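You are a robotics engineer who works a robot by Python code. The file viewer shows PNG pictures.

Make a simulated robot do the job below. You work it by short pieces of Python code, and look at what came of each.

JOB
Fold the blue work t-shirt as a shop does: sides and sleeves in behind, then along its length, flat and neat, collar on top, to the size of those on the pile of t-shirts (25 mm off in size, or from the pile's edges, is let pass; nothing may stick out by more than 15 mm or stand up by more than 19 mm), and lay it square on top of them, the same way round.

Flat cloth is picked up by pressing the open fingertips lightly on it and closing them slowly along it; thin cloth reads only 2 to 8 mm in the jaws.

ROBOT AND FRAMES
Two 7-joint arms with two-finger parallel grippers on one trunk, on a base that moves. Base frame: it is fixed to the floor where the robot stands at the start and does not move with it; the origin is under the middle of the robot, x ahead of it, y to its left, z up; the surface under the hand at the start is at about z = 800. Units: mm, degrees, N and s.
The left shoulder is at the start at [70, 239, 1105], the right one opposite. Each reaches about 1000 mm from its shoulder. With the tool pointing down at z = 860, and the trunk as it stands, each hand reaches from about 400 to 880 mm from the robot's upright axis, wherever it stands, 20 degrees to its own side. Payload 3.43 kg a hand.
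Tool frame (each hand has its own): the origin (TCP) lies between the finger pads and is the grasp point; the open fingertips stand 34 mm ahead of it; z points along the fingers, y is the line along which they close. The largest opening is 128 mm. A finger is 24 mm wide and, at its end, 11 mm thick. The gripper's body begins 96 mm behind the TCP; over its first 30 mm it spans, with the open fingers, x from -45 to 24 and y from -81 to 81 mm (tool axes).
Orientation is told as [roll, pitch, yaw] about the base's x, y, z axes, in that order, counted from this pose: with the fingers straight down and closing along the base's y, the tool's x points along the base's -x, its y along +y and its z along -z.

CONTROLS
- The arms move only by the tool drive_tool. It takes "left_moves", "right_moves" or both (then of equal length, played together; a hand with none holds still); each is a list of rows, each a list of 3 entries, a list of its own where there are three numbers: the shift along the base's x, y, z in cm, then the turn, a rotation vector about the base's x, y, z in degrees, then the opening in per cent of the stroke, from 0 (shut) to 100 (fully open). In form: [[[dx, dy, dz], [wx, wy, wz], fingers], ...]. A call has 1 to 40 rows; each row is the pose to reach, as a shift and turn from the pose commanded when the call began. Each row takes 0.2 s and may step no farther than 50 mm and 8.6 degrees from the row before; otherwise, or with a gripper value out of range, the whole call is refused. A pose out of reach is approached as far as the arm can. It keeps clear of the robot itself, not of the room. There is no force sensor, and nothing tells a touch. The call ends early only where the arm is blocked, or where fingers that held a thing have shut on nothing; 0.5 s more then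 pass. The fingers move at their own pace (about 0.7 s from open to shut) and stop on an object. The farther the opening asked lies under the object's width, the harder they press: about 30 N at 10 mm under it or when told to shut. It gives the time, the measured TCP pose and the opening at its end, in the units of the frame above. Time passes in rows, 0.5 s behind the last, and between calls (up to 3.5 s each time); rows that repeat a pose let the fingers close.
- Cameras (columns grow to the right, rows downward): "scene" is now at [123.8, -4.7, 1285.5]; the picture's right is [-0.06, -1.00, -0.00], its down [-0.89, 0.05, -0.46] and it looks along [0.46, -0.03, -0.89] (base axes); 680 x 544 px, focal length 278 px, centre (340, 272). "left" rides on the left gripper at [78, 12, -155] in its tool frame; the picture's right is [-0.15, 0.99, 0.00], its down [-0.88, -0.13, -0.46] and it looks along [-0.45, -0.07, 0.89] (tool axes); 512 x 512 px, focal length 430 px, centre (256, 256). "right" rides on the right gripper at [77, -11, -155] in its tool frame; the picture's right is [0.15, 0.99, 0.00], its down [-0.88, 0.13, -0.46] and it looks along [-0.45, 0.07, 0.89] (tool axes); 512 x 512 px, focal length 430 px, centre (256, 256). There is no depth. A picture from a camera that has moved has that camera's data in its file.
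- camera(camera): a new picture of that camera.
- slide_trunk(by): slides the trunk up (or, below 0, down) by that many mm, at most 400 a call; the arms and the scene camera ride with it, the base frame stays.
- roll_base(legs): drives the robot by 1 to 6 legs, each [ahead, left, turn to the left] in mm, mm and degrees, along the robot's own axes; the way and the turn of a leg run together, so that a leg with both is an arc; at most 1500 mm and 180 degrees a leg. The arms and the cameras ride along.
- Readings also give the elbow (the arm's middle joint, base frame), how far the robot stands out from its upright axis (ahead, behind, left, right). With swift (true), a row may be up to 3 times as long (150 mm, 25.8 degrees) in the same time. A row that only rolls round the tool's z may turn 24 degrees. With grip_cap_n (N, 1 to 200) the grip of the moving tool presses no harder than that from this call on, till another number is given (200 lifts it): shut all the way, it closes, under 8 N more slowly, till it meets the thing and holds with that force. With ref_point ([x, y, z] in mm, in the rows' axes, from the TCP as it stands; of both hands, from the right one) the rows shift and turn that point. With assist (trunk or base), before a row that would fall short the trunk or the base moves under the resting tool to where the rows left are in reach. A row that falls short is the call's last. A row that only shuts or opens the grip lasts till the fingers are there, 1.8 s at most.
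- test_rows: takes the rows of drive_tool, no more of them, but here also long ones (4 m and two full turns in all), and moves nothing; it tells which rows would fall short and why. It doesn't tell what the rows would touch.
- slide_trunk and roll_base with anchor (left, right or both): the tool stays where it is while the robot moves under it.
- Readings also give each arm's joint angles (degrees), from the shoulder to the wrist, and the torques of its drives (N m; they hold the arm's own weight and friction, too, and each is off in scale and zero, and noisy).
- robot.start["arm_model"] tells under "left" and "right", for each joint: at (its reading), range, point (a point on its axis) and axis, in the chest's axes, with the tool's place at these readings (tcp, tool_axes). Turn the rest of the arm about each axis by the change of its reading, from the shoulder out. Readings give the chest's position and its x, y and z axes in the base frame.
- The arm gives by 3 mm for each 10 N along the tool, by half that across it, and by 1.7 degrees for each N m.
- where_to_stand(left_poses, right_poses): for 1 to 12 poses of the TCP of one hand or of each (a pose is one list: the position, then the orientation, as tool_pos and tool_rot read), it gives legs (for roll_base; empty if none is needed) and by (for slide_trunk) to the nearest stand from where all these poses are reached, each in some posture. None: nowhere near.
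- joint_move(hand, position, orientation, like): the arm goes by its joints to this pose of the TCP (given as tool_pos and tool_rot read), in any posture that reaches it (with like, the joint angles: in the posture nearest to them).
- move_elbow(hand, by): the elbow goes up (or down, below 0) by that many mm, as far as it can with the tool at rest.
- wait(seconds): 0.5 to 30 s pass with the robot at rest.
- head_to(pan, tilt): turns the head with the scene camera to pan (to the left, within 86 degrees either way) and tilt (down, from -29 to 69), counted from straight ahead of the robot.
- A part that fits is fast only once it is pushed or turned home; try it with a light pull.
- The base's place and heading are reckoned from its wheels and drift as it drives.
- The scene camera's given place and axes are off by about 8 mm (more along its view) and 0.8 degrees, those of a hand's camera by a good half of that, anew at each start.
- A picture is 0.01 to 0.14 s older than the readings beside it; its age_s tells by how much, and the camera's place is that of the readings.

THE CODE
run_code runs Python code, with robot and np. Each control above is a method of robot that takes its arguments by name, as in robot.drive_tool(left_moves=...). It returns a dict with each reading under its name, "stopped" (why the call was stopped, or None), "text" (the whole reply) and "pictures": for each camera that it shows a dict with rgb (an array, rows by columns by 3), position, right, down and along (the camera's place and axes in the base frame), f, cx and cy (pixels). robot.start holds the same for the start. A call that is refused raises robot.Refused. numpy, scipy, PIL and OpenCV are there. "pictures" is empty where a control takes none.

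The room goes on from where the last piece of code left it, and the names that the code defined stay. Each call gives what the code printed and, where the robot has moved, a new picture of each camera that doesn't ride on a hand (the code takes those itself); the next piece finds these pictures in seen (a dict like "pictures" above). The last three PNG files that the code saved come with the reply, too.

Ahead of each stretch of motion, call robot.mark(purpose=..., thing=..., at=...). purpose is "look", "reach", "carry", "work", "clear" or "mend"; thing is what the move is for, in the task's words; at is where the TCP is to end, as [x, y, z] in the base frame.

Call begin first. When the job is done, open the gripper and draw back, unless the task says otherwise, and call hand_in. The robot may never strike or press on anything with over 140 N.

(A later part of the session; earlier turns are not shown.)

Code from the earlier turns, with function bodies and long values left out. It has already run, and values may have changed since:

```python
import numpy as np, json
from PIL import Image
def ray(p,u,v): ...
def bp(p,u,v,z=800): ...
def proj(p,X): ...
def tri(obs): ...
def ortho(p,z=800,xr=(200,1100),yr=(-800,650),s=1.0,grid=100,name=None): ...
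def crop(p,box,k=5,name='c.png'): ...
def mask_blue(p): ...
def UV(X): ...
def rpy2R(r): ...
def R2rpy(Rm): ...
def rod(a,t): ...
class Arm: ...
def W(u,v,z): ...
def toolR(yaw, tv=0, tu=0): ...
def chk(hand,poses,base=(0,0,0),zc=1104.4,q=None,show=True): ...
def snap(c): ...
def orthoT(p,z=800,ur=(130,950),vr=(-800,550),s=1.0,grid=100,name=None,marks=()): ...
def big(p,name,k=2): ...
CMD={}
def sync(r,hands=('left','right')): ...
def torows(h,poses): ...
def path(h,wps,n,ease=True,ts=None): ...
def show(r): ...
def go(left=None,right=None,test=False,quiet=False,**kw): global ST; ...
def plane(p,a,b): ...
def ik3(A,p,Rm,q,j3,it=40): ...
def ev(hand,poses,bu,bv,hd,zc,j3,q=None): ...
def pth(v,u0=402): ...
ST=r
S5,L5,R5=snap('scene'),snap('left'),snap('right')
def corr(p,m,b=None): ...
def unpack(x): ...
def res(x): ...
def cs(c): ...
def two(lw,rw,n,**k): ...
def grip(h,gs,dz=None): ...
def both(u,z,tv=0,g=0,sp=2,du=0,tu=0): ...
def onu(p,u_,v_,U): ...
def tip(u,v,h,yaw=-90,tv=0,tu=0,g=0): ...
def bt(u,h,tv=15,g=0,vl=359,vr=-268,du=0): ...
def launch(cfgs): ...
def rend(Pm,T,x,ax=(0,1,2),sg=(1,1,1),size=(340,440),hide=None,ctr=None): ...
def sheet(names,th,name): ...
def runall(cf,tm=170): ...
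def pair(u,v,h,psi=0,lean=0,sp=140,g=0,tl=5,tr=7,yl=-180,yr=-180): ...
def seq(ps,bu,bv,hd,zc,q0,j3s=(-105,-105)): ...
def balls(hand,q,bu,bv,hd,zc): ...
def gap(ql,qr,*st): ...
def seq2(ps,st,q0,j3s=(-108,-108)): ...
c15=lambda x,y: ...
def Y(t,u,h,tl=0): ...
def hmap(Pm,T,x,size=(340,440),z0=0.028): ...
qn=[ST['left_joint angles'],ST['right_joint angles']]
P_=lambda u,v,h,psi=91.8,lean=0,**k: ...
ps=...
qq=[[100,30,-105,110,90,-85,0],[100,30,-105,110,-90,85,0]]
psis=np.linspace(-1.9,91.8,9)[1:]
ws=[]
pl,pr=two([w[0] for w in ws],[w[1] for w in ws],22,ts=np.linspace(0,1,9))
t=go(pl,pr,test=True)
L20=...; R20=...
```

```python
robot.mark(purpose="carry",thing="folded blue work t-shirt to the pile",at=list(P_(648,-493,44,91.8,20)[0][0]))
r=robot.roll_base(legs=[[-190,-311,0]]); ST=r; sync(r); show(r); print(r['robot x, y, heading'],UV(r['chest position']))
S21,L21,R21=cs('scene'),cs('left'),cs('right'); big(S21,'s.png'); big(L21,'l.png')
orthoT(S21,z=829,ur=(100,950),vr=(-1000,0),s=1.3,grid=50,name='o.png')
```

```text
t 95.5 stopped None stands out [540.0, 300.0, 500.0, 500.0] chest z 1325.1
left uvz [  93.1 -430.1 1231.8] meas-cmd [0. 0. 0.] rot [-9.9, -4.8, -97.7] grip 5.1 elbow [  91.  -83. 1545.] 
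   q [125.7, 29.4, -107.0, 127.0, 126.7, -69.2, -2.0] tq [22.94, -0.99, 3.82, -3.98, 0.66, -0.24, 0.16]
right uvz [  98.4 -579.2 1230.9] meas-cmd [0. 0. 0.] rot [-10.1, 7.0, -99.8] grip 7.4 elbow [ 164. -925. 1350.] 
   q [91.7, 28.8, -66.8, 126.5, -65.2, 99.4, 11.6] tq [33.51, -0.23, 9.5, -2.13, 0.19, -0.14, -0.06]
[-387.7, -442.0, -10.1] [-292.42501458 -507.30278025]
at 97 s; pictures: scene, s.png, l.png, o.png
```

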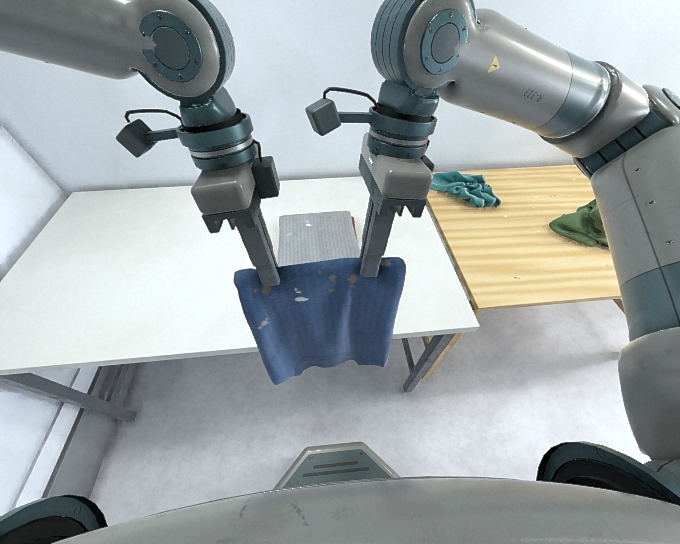

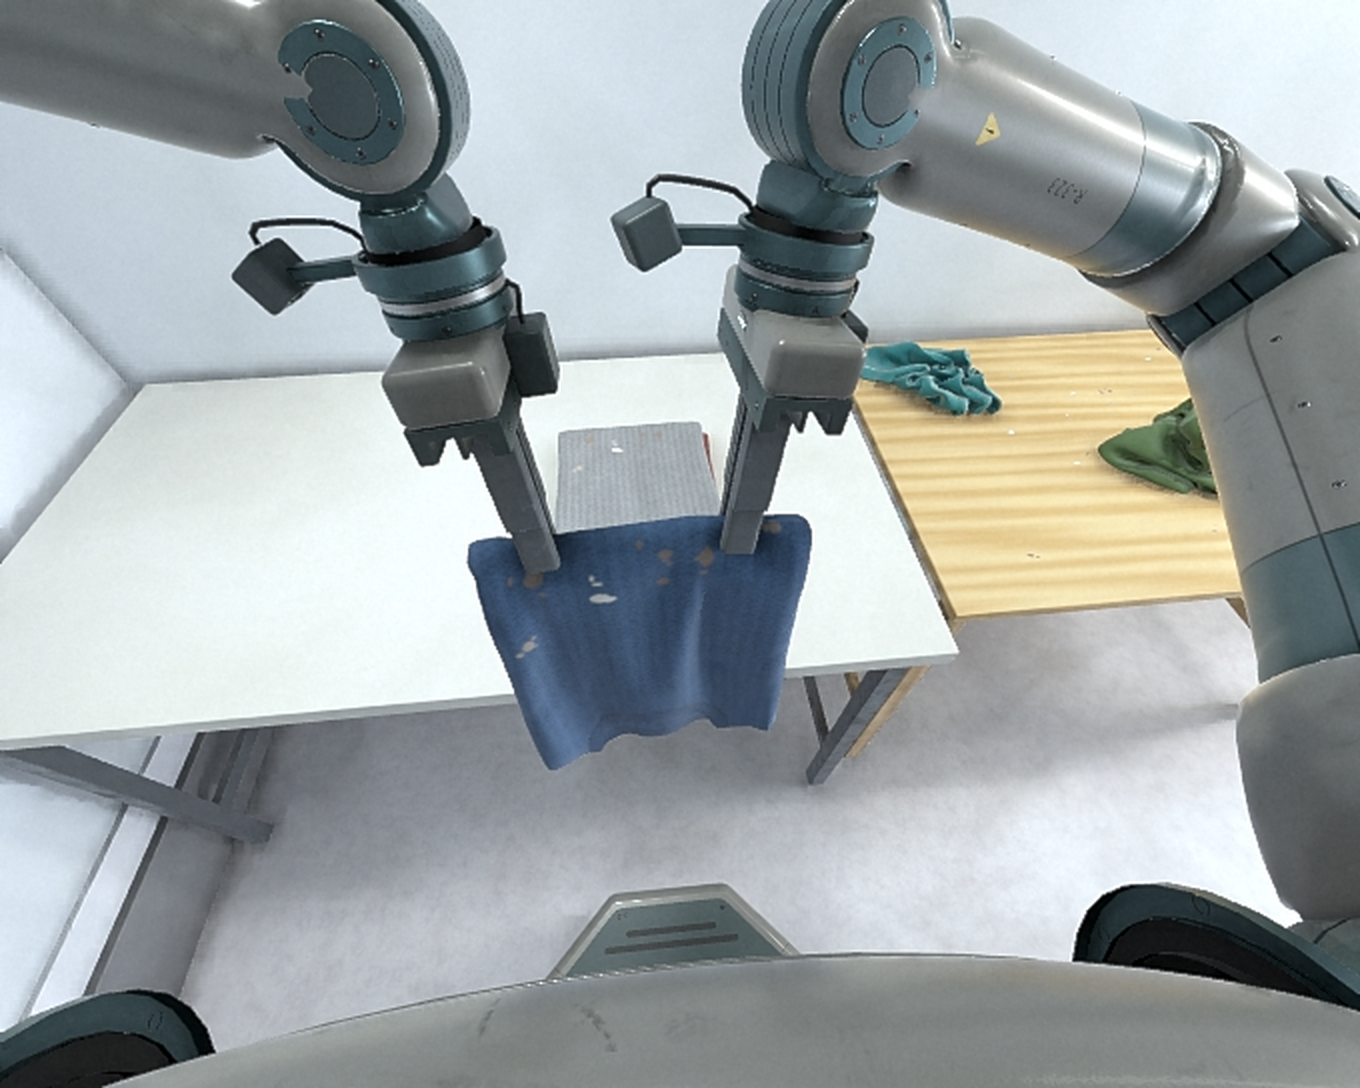

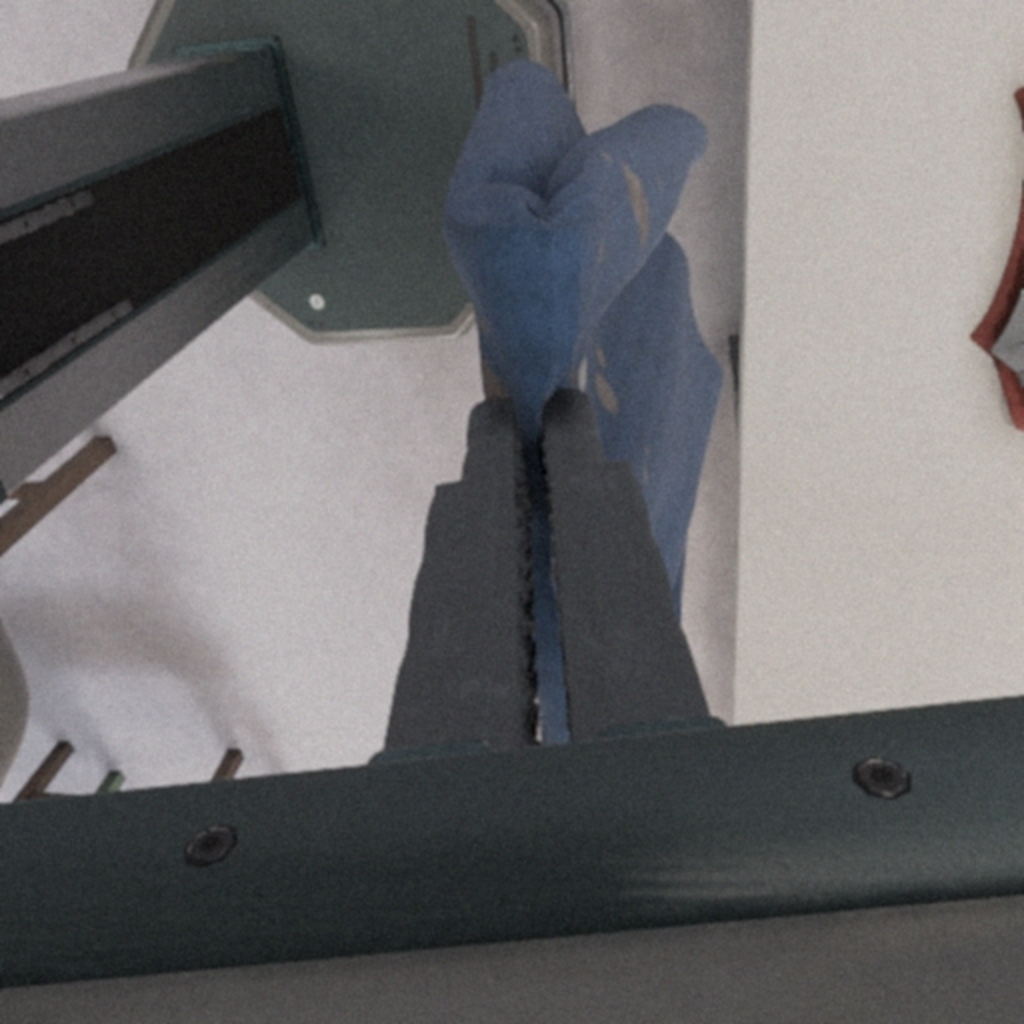

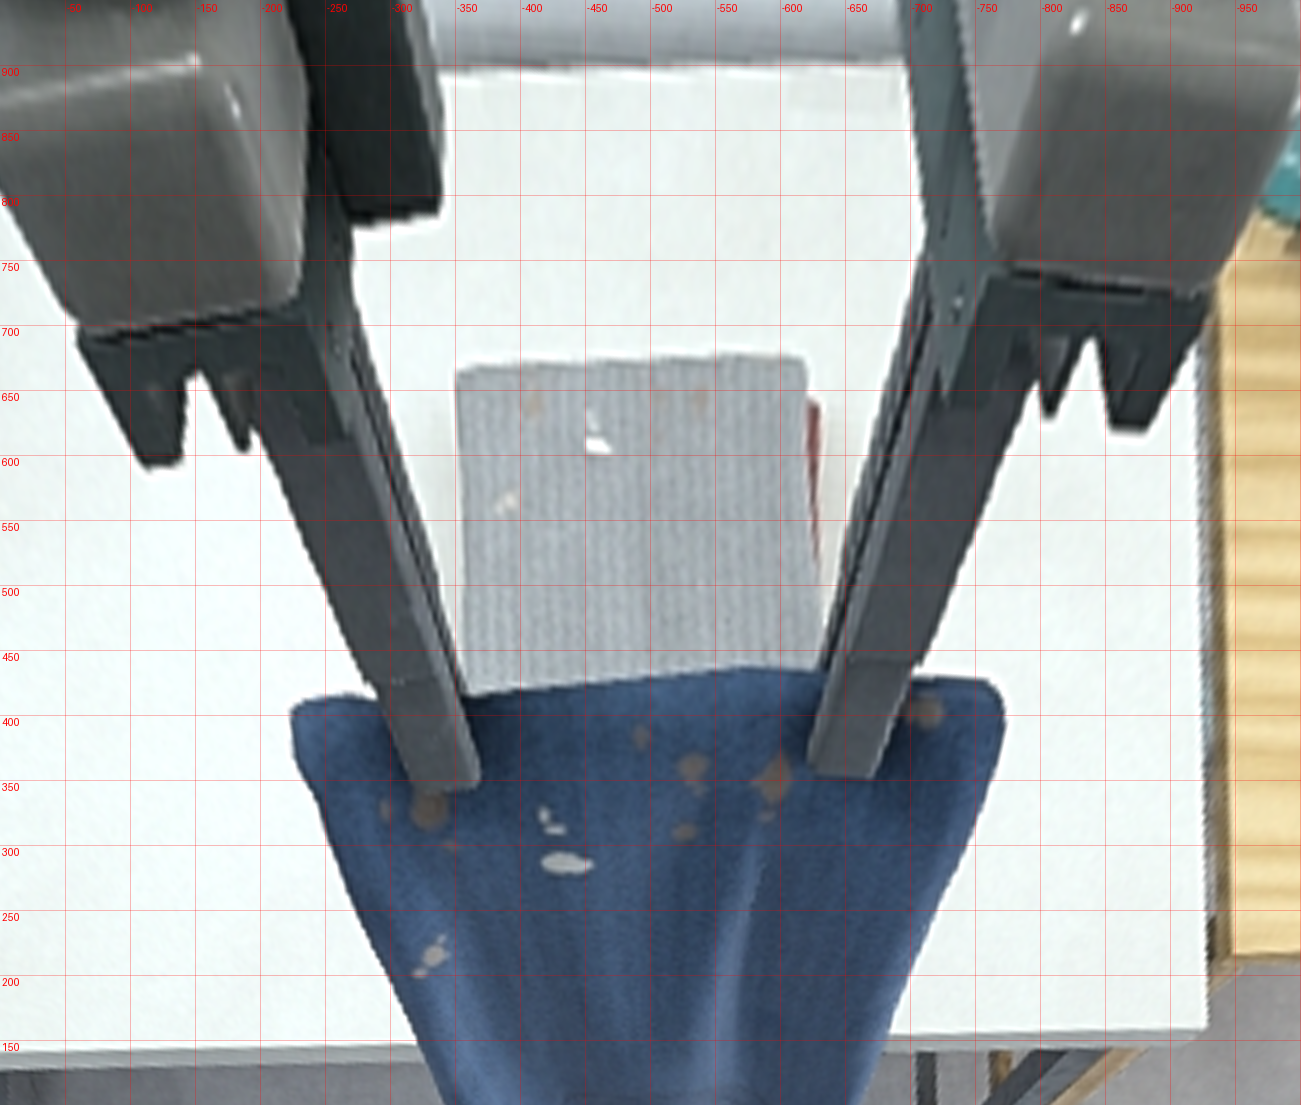

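```python
print('hem pleat',UV(bp(L21,720/2,375/2,892)).round(),UV(bp(L21,707/2,140/2,892)).round(),'edge',UV(bp(L21,742/2,375/2,800)).round(),UV(bp(L21,750/2,100/2,800)).round())
for h in('left','right'): p,Rm,_=CMD[h]; print(h,UV(p+34*Rm[:,2]).round(1),(p+34*Rm[:,2])[2].round(1))
vc=lambda u:-505+(u-100)*17/550
ws=[P_(82,vc(82),330,91.9,10),P_(82,vc(82),170,91.9,10),P_(110,vc(110),90,91.9,10),P_(165,vc(165),70,91.9,11),P_(215,vc(215),68,91.9,12)]
pl,pr=two([w[0] for w in ws],[w[1] for w in ws],24)
t=go(pl,pr,test=True)
seq2(list(zip(pl,pr))[::4],(-292,-507,0.3,1325),[ST['left_joint angles'],ST['right_joint angles']],(-107,-85))
```

```text
hem pleat [ 147. -555.] [ 137. -423.] edge [ 167. -596.] [ 165. -419.]
left [  87.4 -433.2] 1198.4
right [  92.4 -575.2] 1197.7
every row is in reach
   gap (36, 5, 4) L 0 17 4 -82 R 0 18 4 -944
   gap (36, 5, 4) L 0 13 4 -84 R 0 13 4 -945
   gap (36, 5, 4) L 0 12 4 -84 R 0 13 4 -944
   gap (36, 5, 4) L 0 14 4 -83 R 0 15 4 -945
   gap (36, 5, 4) L 0 23 4 -83 R 0 23 4 -942
   gap (36, 5, 4) L 0 38 4 -96 R 0 30 6 -923
at 97 s; pictures: scene
```

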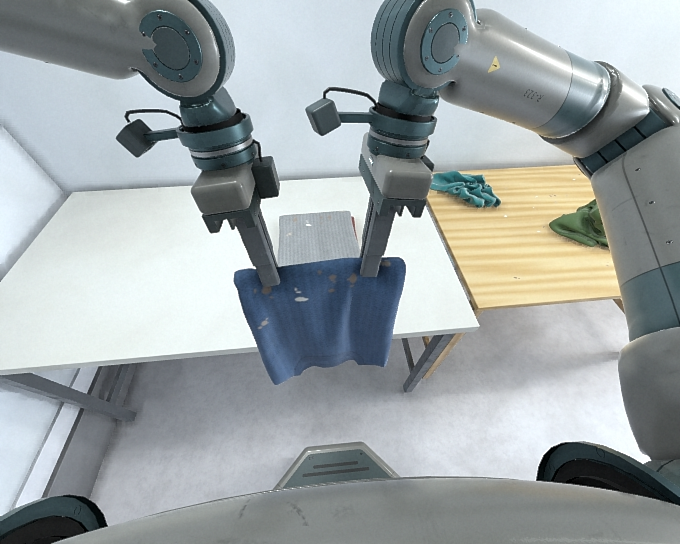

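```python
robot.mark(purpose="carry",thing="folded blue work t-shirt, drawn over the table edge onto the pile",at=list(P_(648,-488,44,91.9,20)[0][0]))
r=go(pl,pr)
S22,L22,R22=cs('scene'),cs('left'),cs('right'); big(S22,'s.png'); big(L22,'l.png'); big(R22,'r.png')
```

```text
t 103.0 stopped None stands out [630.0, 300.0, 450.0, 480.0] chest z 1328.2
left uvz [ 218.6 -427.5  901. ] meas-cmd [-1.  -0.2 -0.1] rot [-12.1, -4.8, -97.5] grip 5.1 elbow [ 178. -132. 1316.] 
   q [90.6, 21.7, -122.8, 100.0, 99.3, -55.6, -16.2] tq [28.59, 0.83, 3.9, -0.79, 0.58, -0.51, 0.33]
right uvz [ 224.2 -576.6  900.5] meas-cmd [-0.3 -0.3 -0.5] rot [-12.1, 7.1, -100.2] grip 7.4 elbow [ 133. -913. 1162.] 
   q [64.6, 27.4, -84.5, 98.9, -99.6, 84.6, -20.9] tq [37.31, 1.46, 10.4, 3.34, 0.05, -0.12, -0.24]
at 105 s; pictures: scene, s.png, l.png, r.png
```

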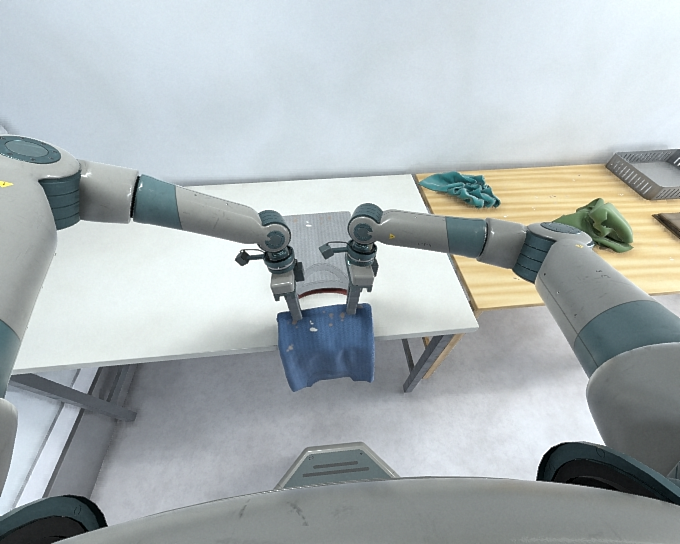

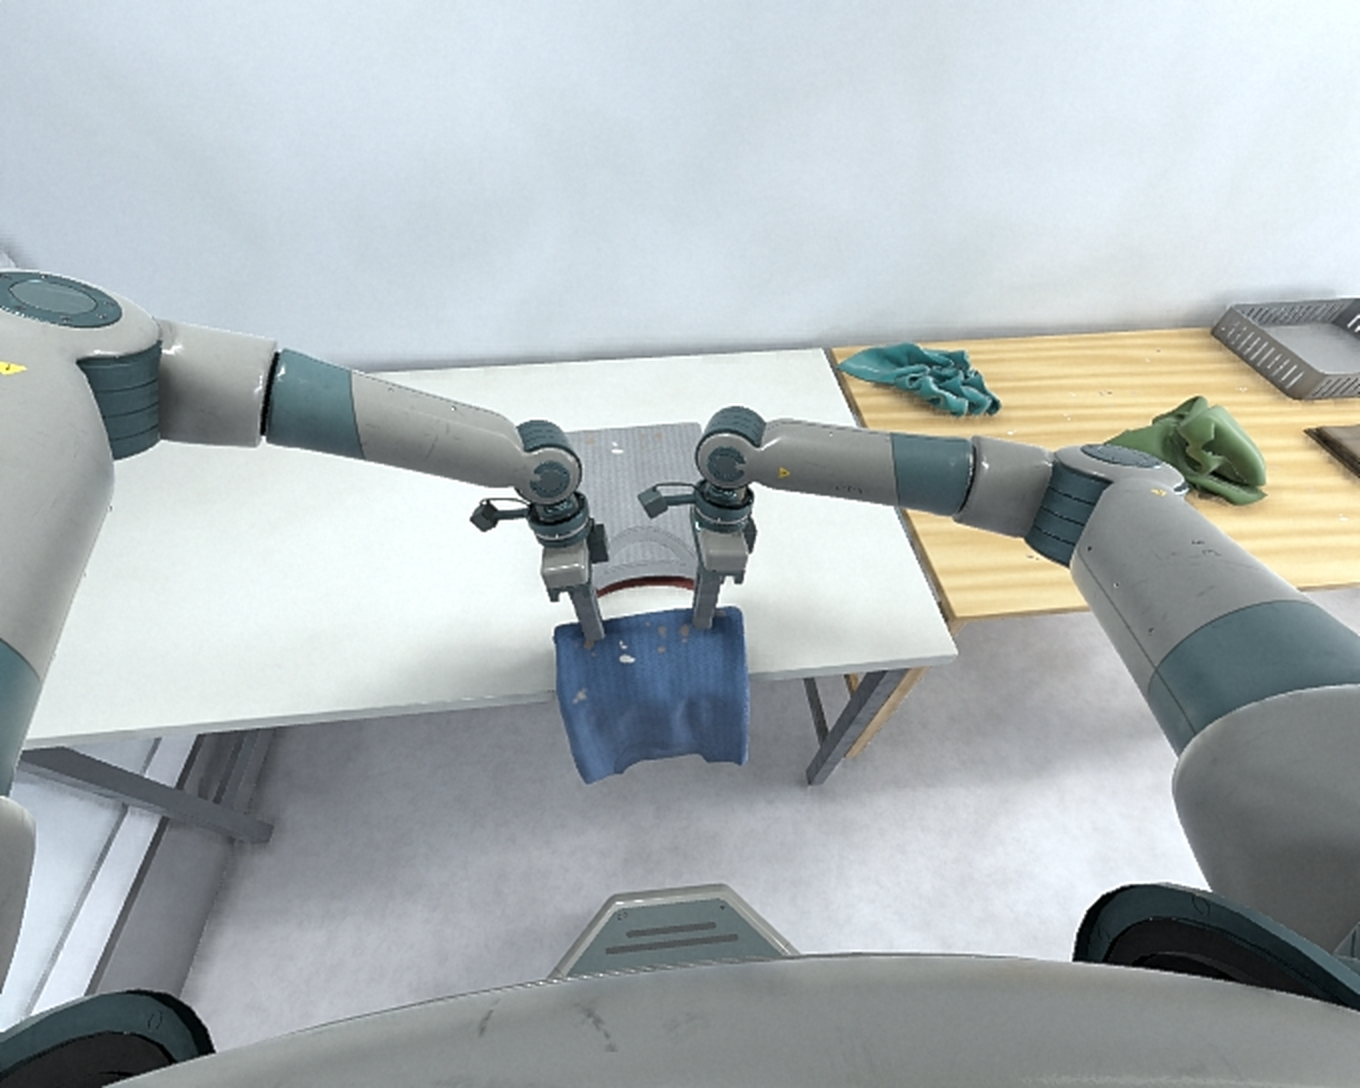

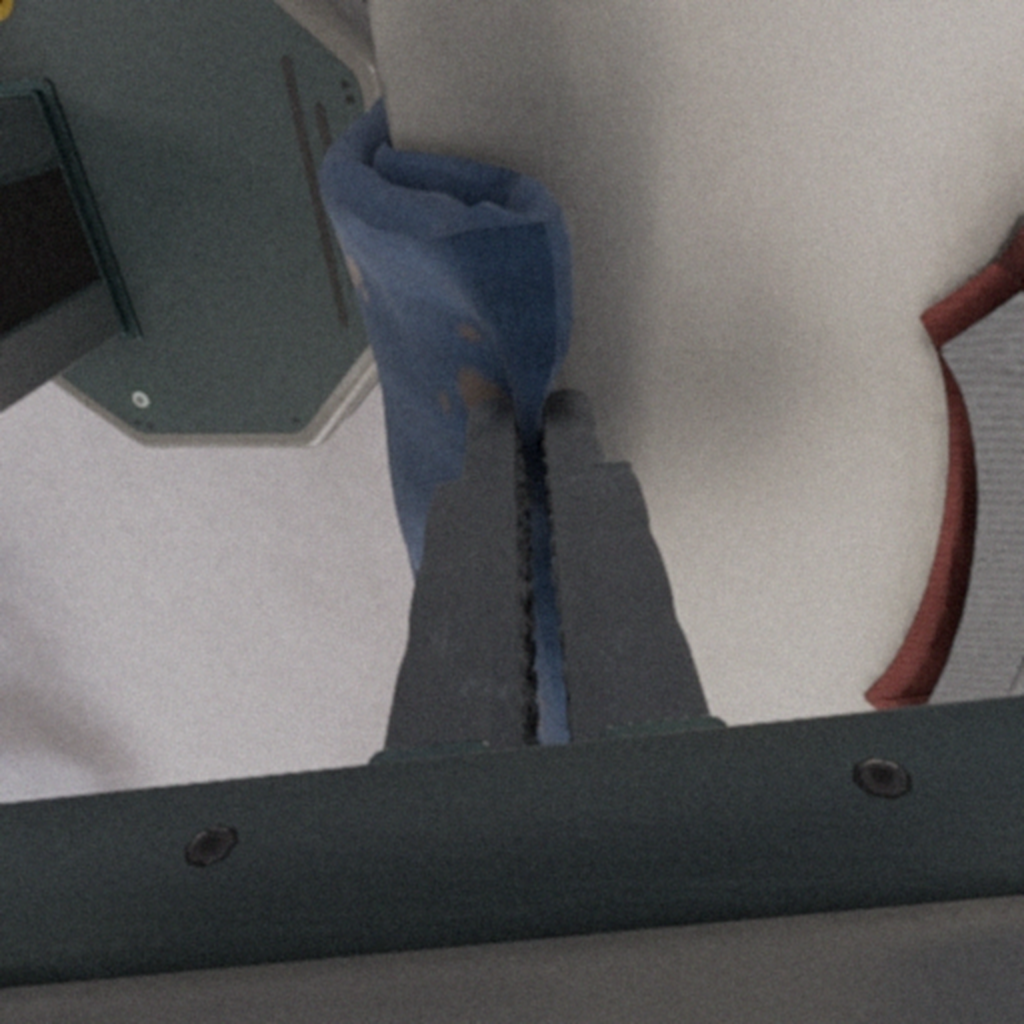

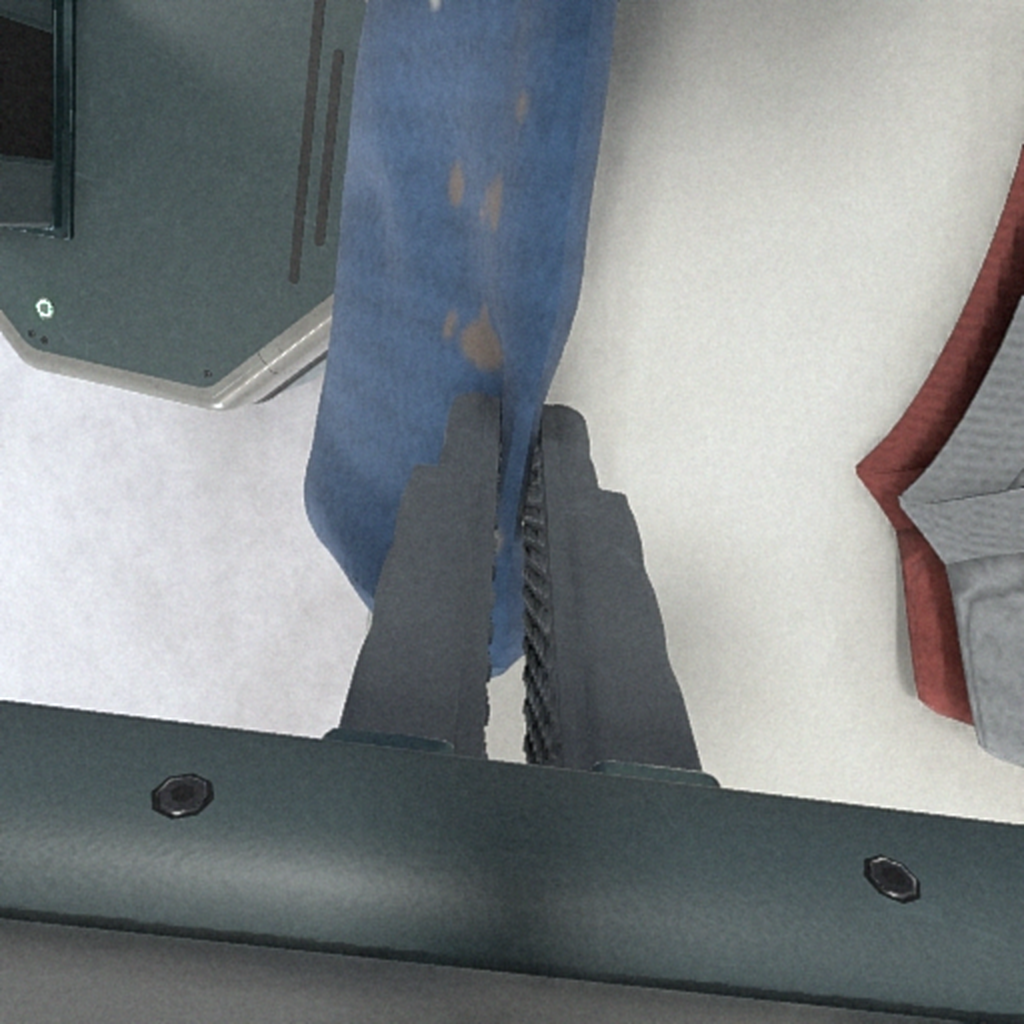

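```python
ws=[P_(300,vc(300),68,91.9,13)]
pl,pr=two([w[0] for w in ws],[w[1] for w in ws],9)
r=go(pl,pr)
S23,L23,R23=cs('scene'),cs('left'),cs('right'); crop(S23,(240,230,420,400),7,'s.png'); big(L23,'l.png'); big(R23,'r.png')
```

```text
t 107.0 stopped None stands out [720.0, 300.0, 430.0, 440.0] chest z 1327.5
left uvz [ 304.2 -425.2  900.3] meas-cmd [-1.  -0.6 -0.7] rot [-12.7, -4.8, -97.7] grip 5.1 elbow [ 184. -157. 1296.] 
   q [87.8, 18.4, -118.5, 81.3, 107.4, -62.6, -32.3] tq [31.18, 0.21, 4.32, -2.23, 0.31, -0.54, 0.17]
right uvz [ 309.4 -573.8  900.6] meas-cmd [-0.7 -0.1 -0.3] rot [-12.8, 7.1, -100.4] grip 7.4 elbow [ 155. -870. 1174.] 
   q [67.4, 21.4, -83.0, 79.8, -96.0, 85.8, -33.8] tq [40.96, 0.19, 10.4, 2.92, 0.01, -0.07, -0.12]
at 108 s; pictures: scene, s.png, l.png, r.png
```

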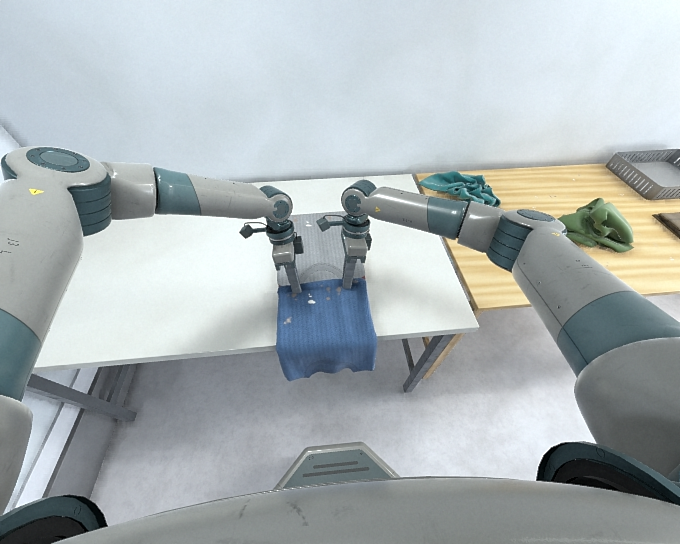

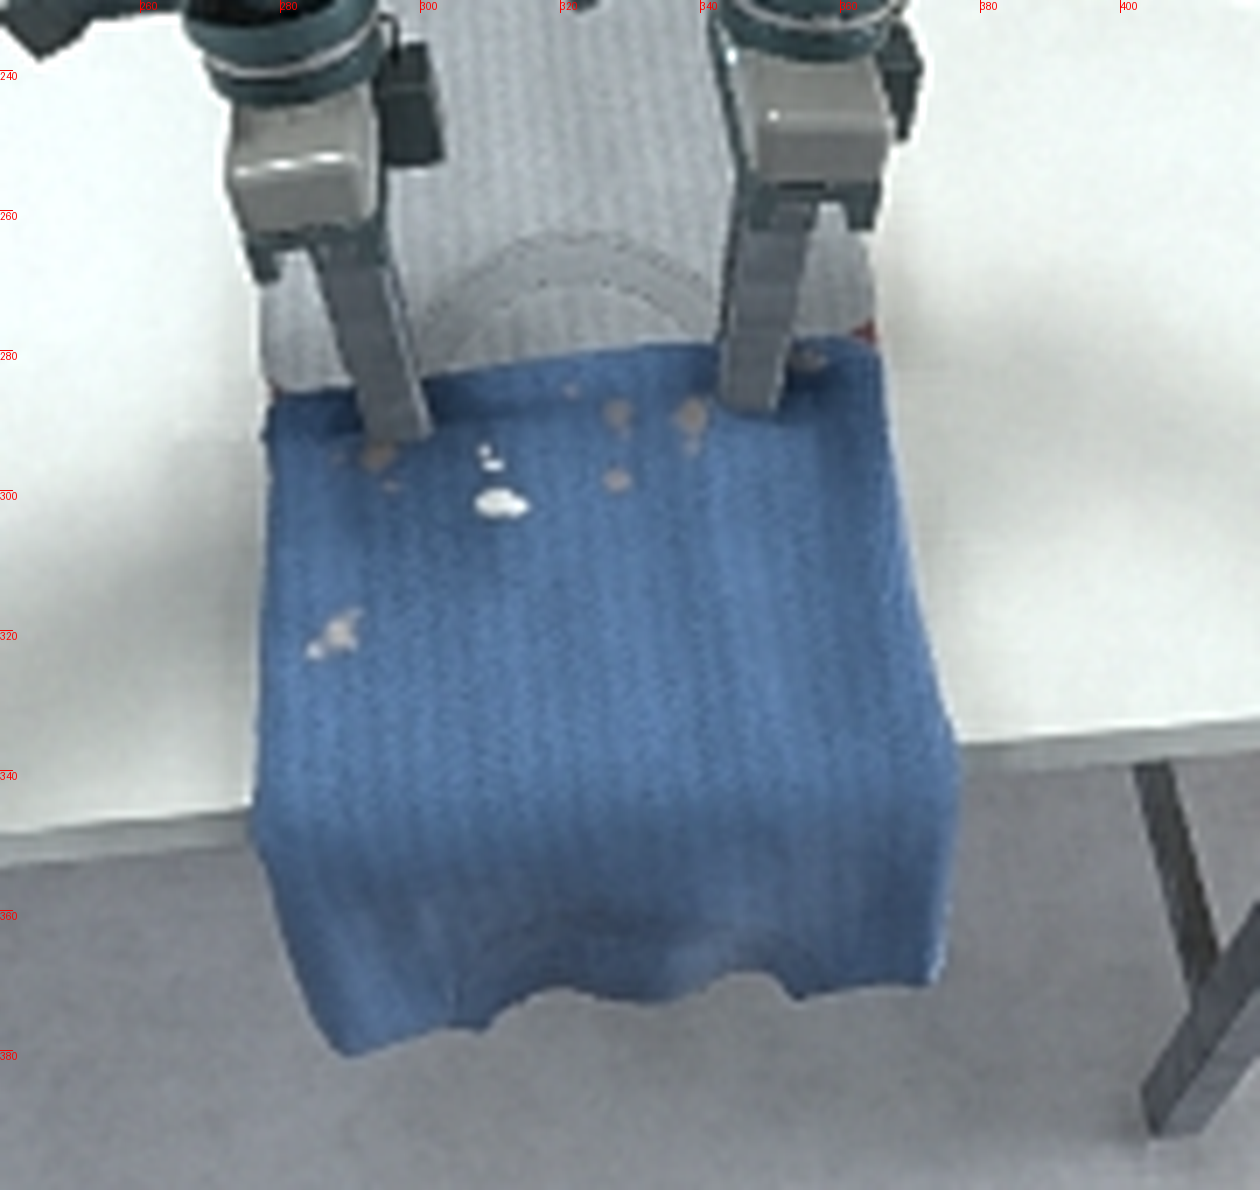

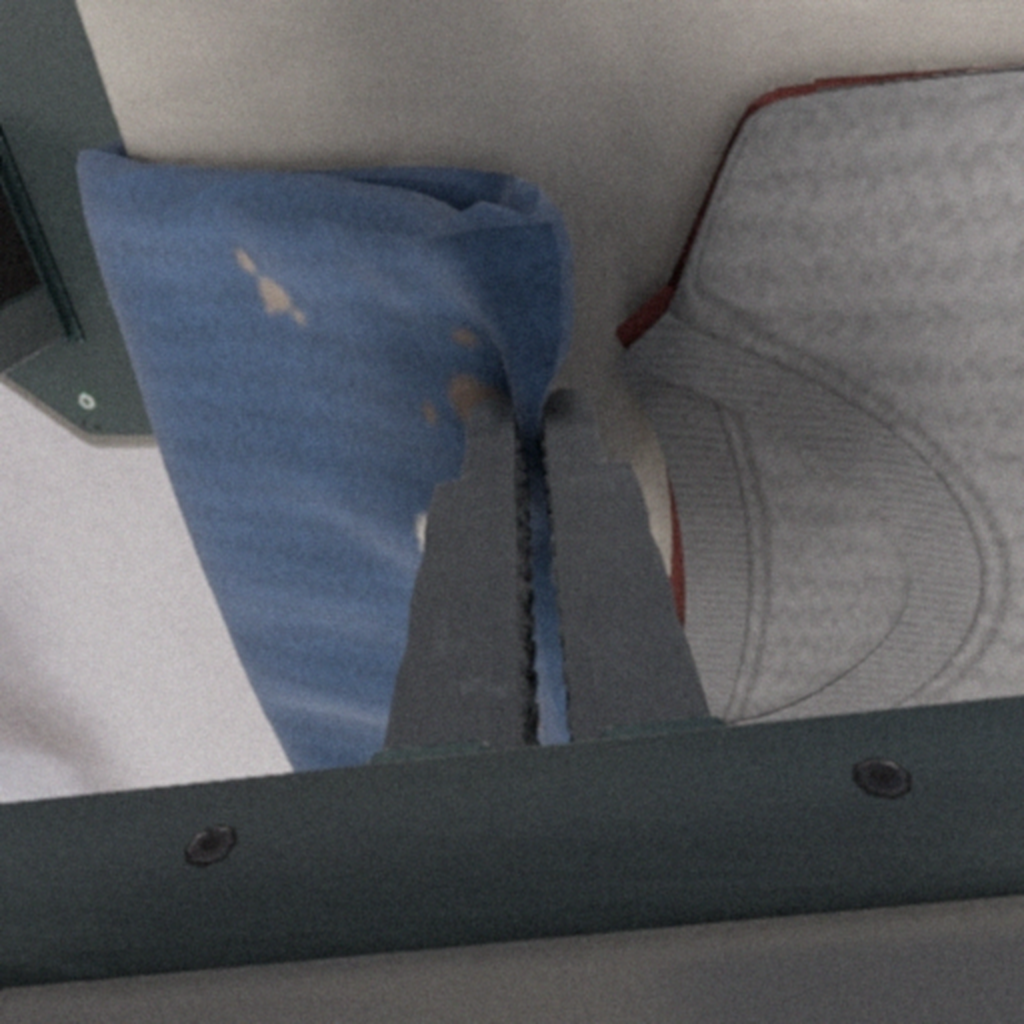

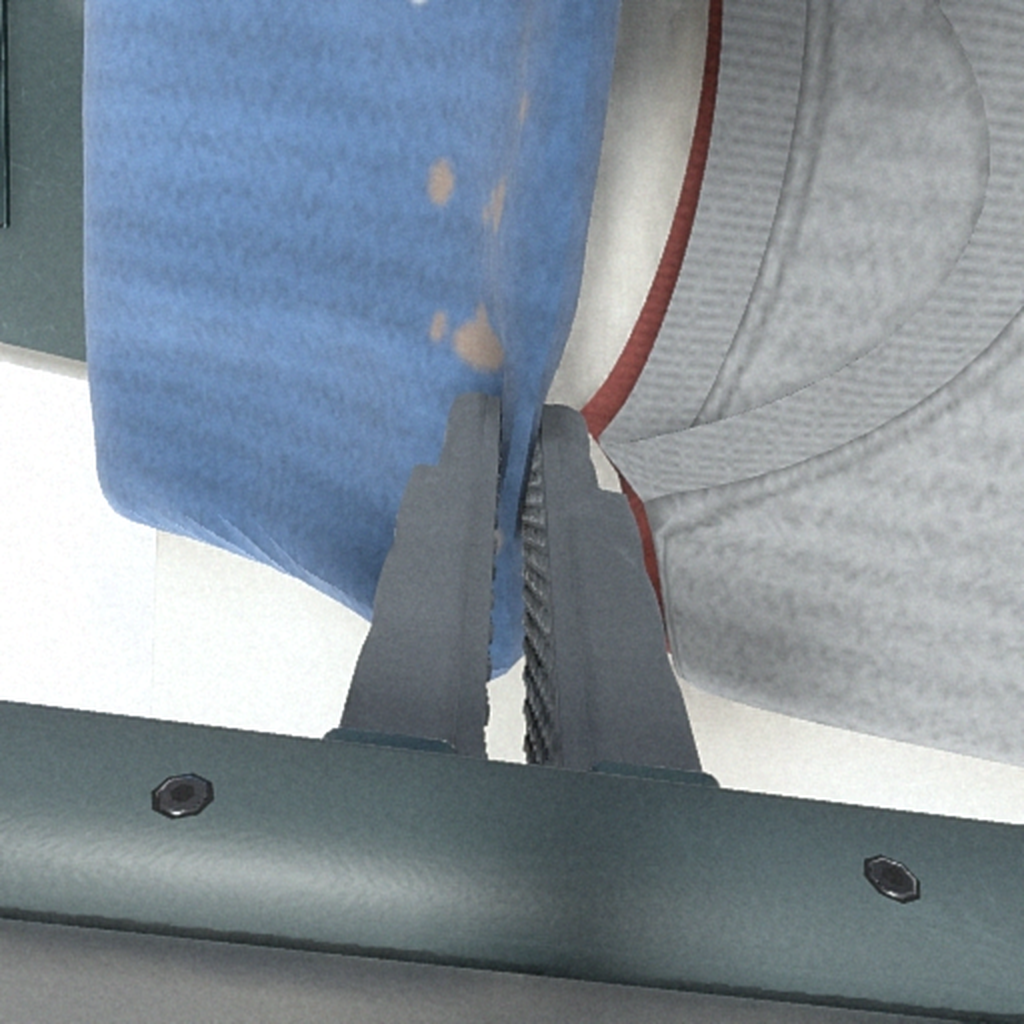

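```python
robot.mark(purpose="carry",thing="folded blue work t-shirt onto the pile",at=list(P_(648,-488,44,91.9,20)[0][0]))
r=robot.roll_base(legs=[[256,7,0]]); ST=r; sync(r); show(r); print(r['robot x, y, heading'],UV(r['chest position']))
S24,L24,R24=cs('scene'),cs('left'),cs('right'); big(L24,'l.png'); big(R24,'r.png')
orthoT(S24,z=835,ur=(140,760),vr=(-800,-200),s=1.8,grid=50,name='o.png')
```

```text
t 110.5 stopped None stands out [720.0, 300.0, 430.0, 440.0] chest z 1327.5
left uvz [ 562.2 -411.   900.3] meas-cmd [0. 0. 0.] rot [-13.1, -4.8, -97.2] grip 5.1 elbow [ 440. -145. 1295.] 
   q [87.7, 18.4, -118.3, 81.0, 107.7, -62.9, -32.6] tq [31.47, 0.37, 4.85, -0.66, 0.35, -0.43, 0.14]
right uvz [ 568.6 -559.3  900.4] meas-cmd [0. 0. 0.] rot [-13.3, 7.1, -100.1] grip 7.4 elbow [ 415. -855. 1174.] 
   q [67.5, 21.1, -82.9, 79.1, -95.6, 86.0, -34.2] tq [40.17, 1.96, 10.46, 2.91, 0.07, 0.05, -0.18]
[-129.0, -485.0, -9.9] [ -33.08940215 -497.05387179]
at 111 s; pictures: scene, l.png, r.png, o.png
```

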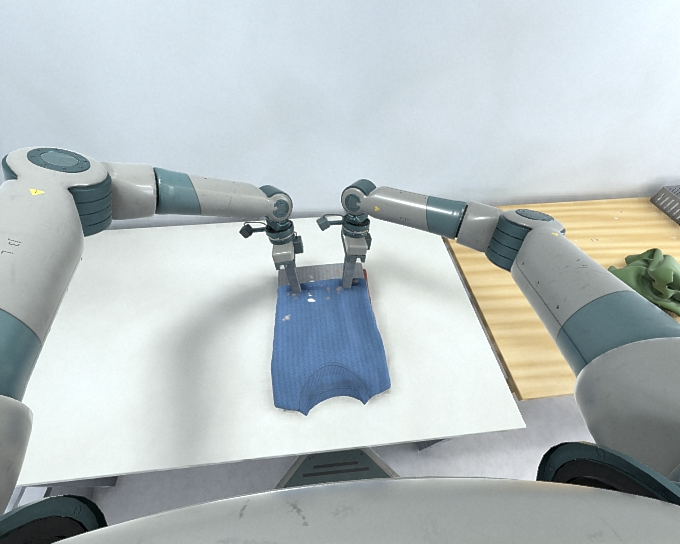

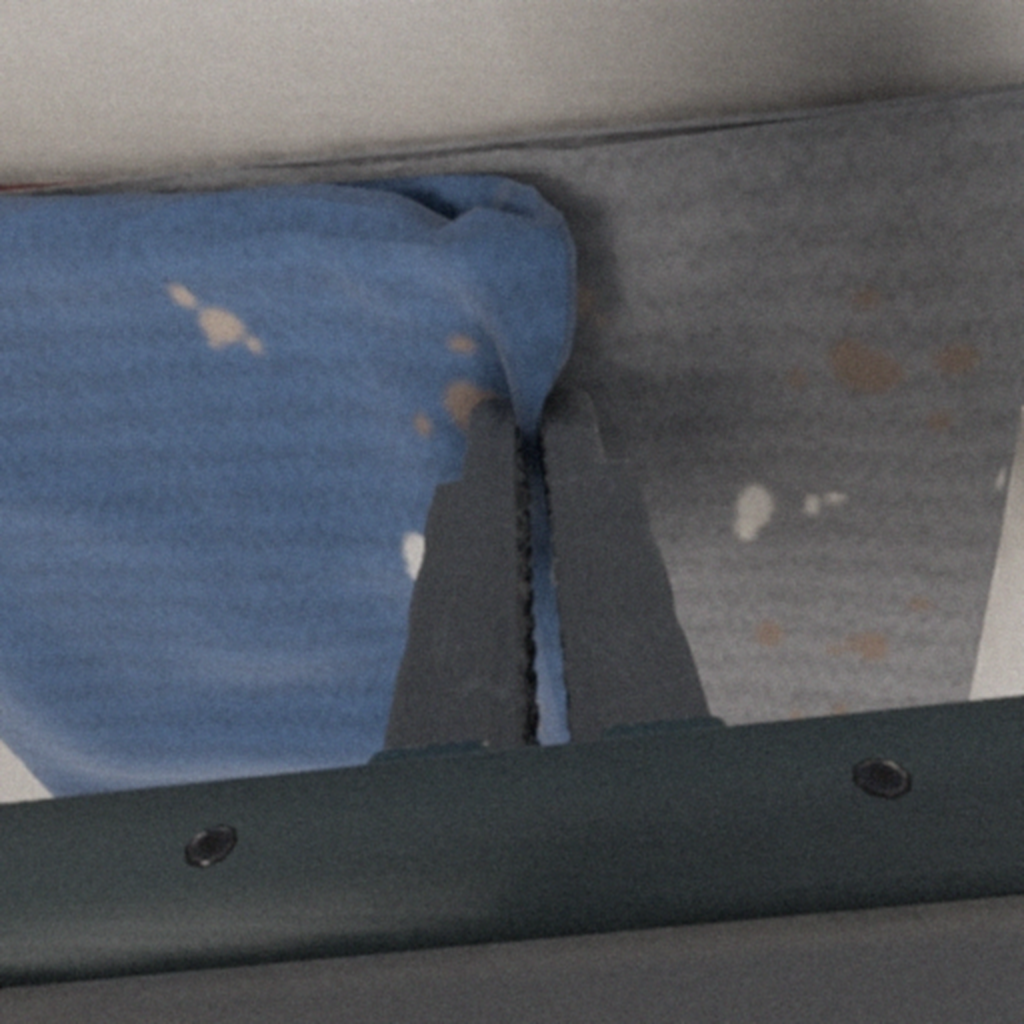

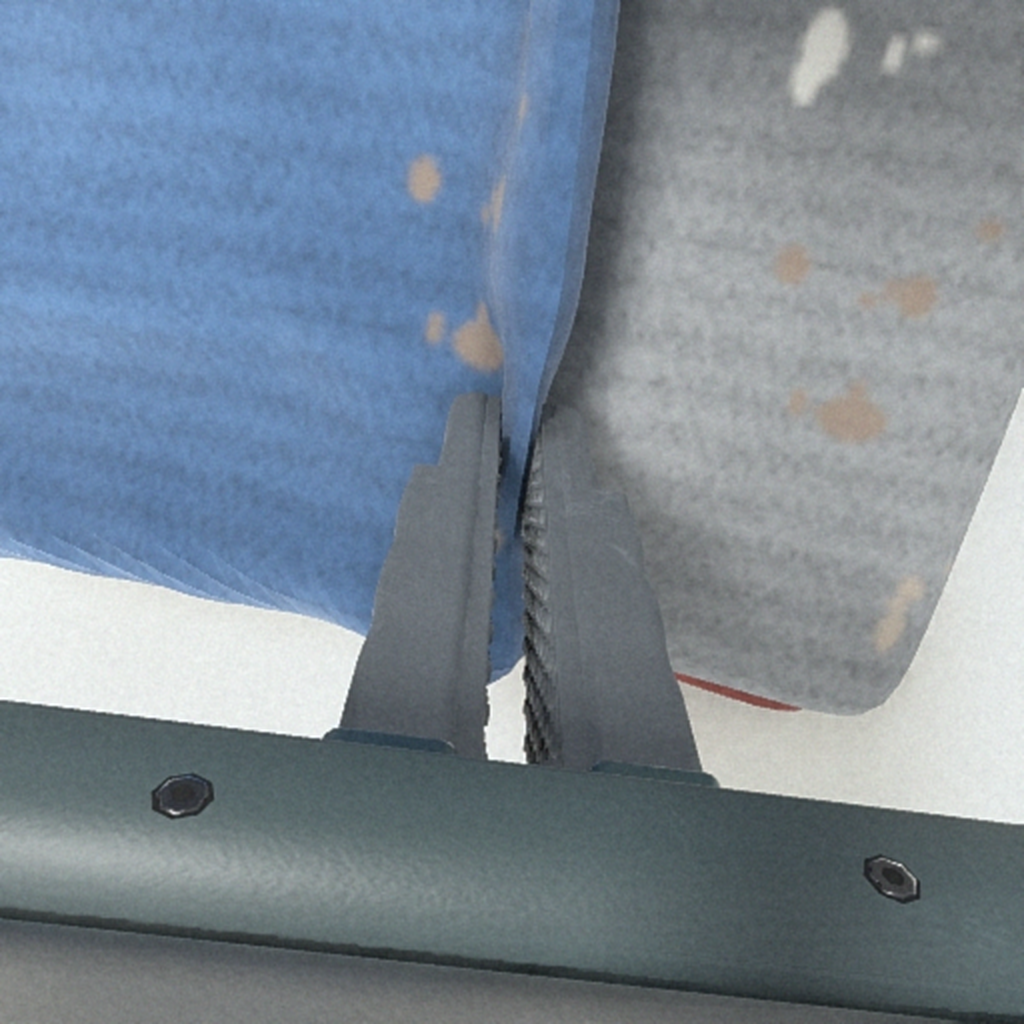

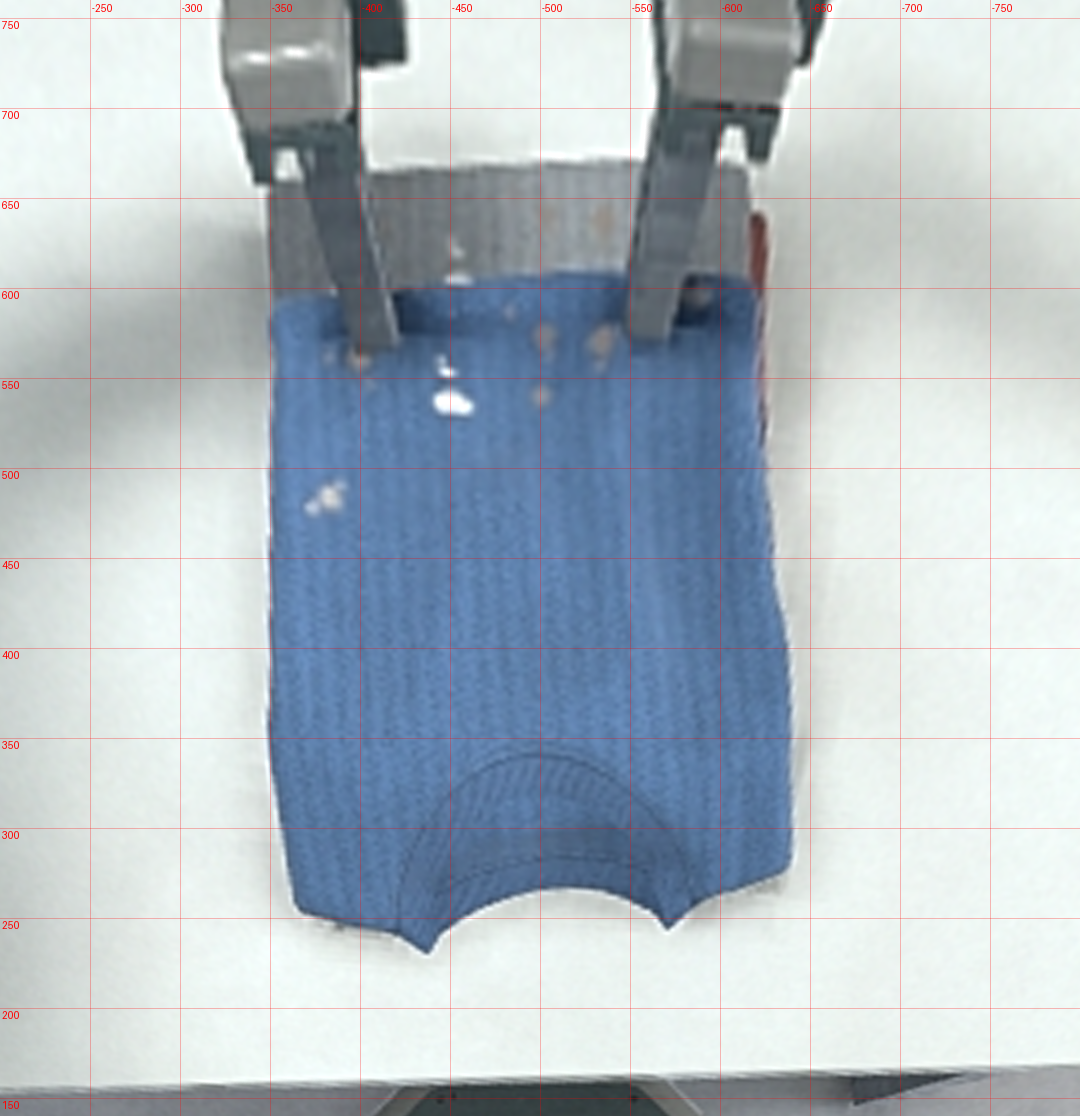

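```python
for n,(a,b) in {'Pwhite':((753,510),(820,55)),'Pw2':((812,505),(894,54)),'Pt1':((769,632),(792,263)),'Pt2':((868,645),(912,297)),'Pt3':((919,604),(990,229))}.items():
    X,e=tri([(L24,a[0]/2,a[1]/2),(R24,b[0]/2,b[1]/2)]); print(n,UV(X).round(1),X[2].round(1),np.round(e,1))
ims=[orthoT(p,z=831,ur=(380,720),vr=(-680,-320),s=2,grid=50) for p in(L24,R24)]
I=Image.new('RGB',(1440,680)); I.paste(ims[0],(0,0)); I.paste(ims[1],(720,0)); I.save('o.png')
crop(S24,(255,255,405,425),7,'c1.png')
for h in('left','right'): p,Rm,_=CMD[h]; print(h,UV(p+34*Rm[:,2]).round(1),(p+34*Rm[:,2])[2].round(1))
for nm,px in{'tipL':(306.5,415.5),'tipR':(364.5,404.5)}.items(): print(nm,[UV(bp(S24,*px,z)).round() for z in(802,812)])
```

```text
Pwhite [ 608.8 -455.8] 829.2 [1.3 1.3]
Pw2 [ 624.6 -453.2] 829.6 [1.3 1.3]
Pt1 [ 615.8 -501.5] 828.8 [1.3 1.3]
Pt2 [ 645.3 -503.7] 829.3 [1.1 1.1]
Pt3 [ 656.9 -485.5] 830.7 [1.2 1.2]
left [ 554.7 -414.3] 867.3
right [ 560.8 -555.3] 867.6
tipL [array([ 237., -435.]), array([ 235., -436.])]
tipR [array([ 251., -574.]), array([ 249., -573.])]
at 111 s; pictures: o.png, c1.png
```

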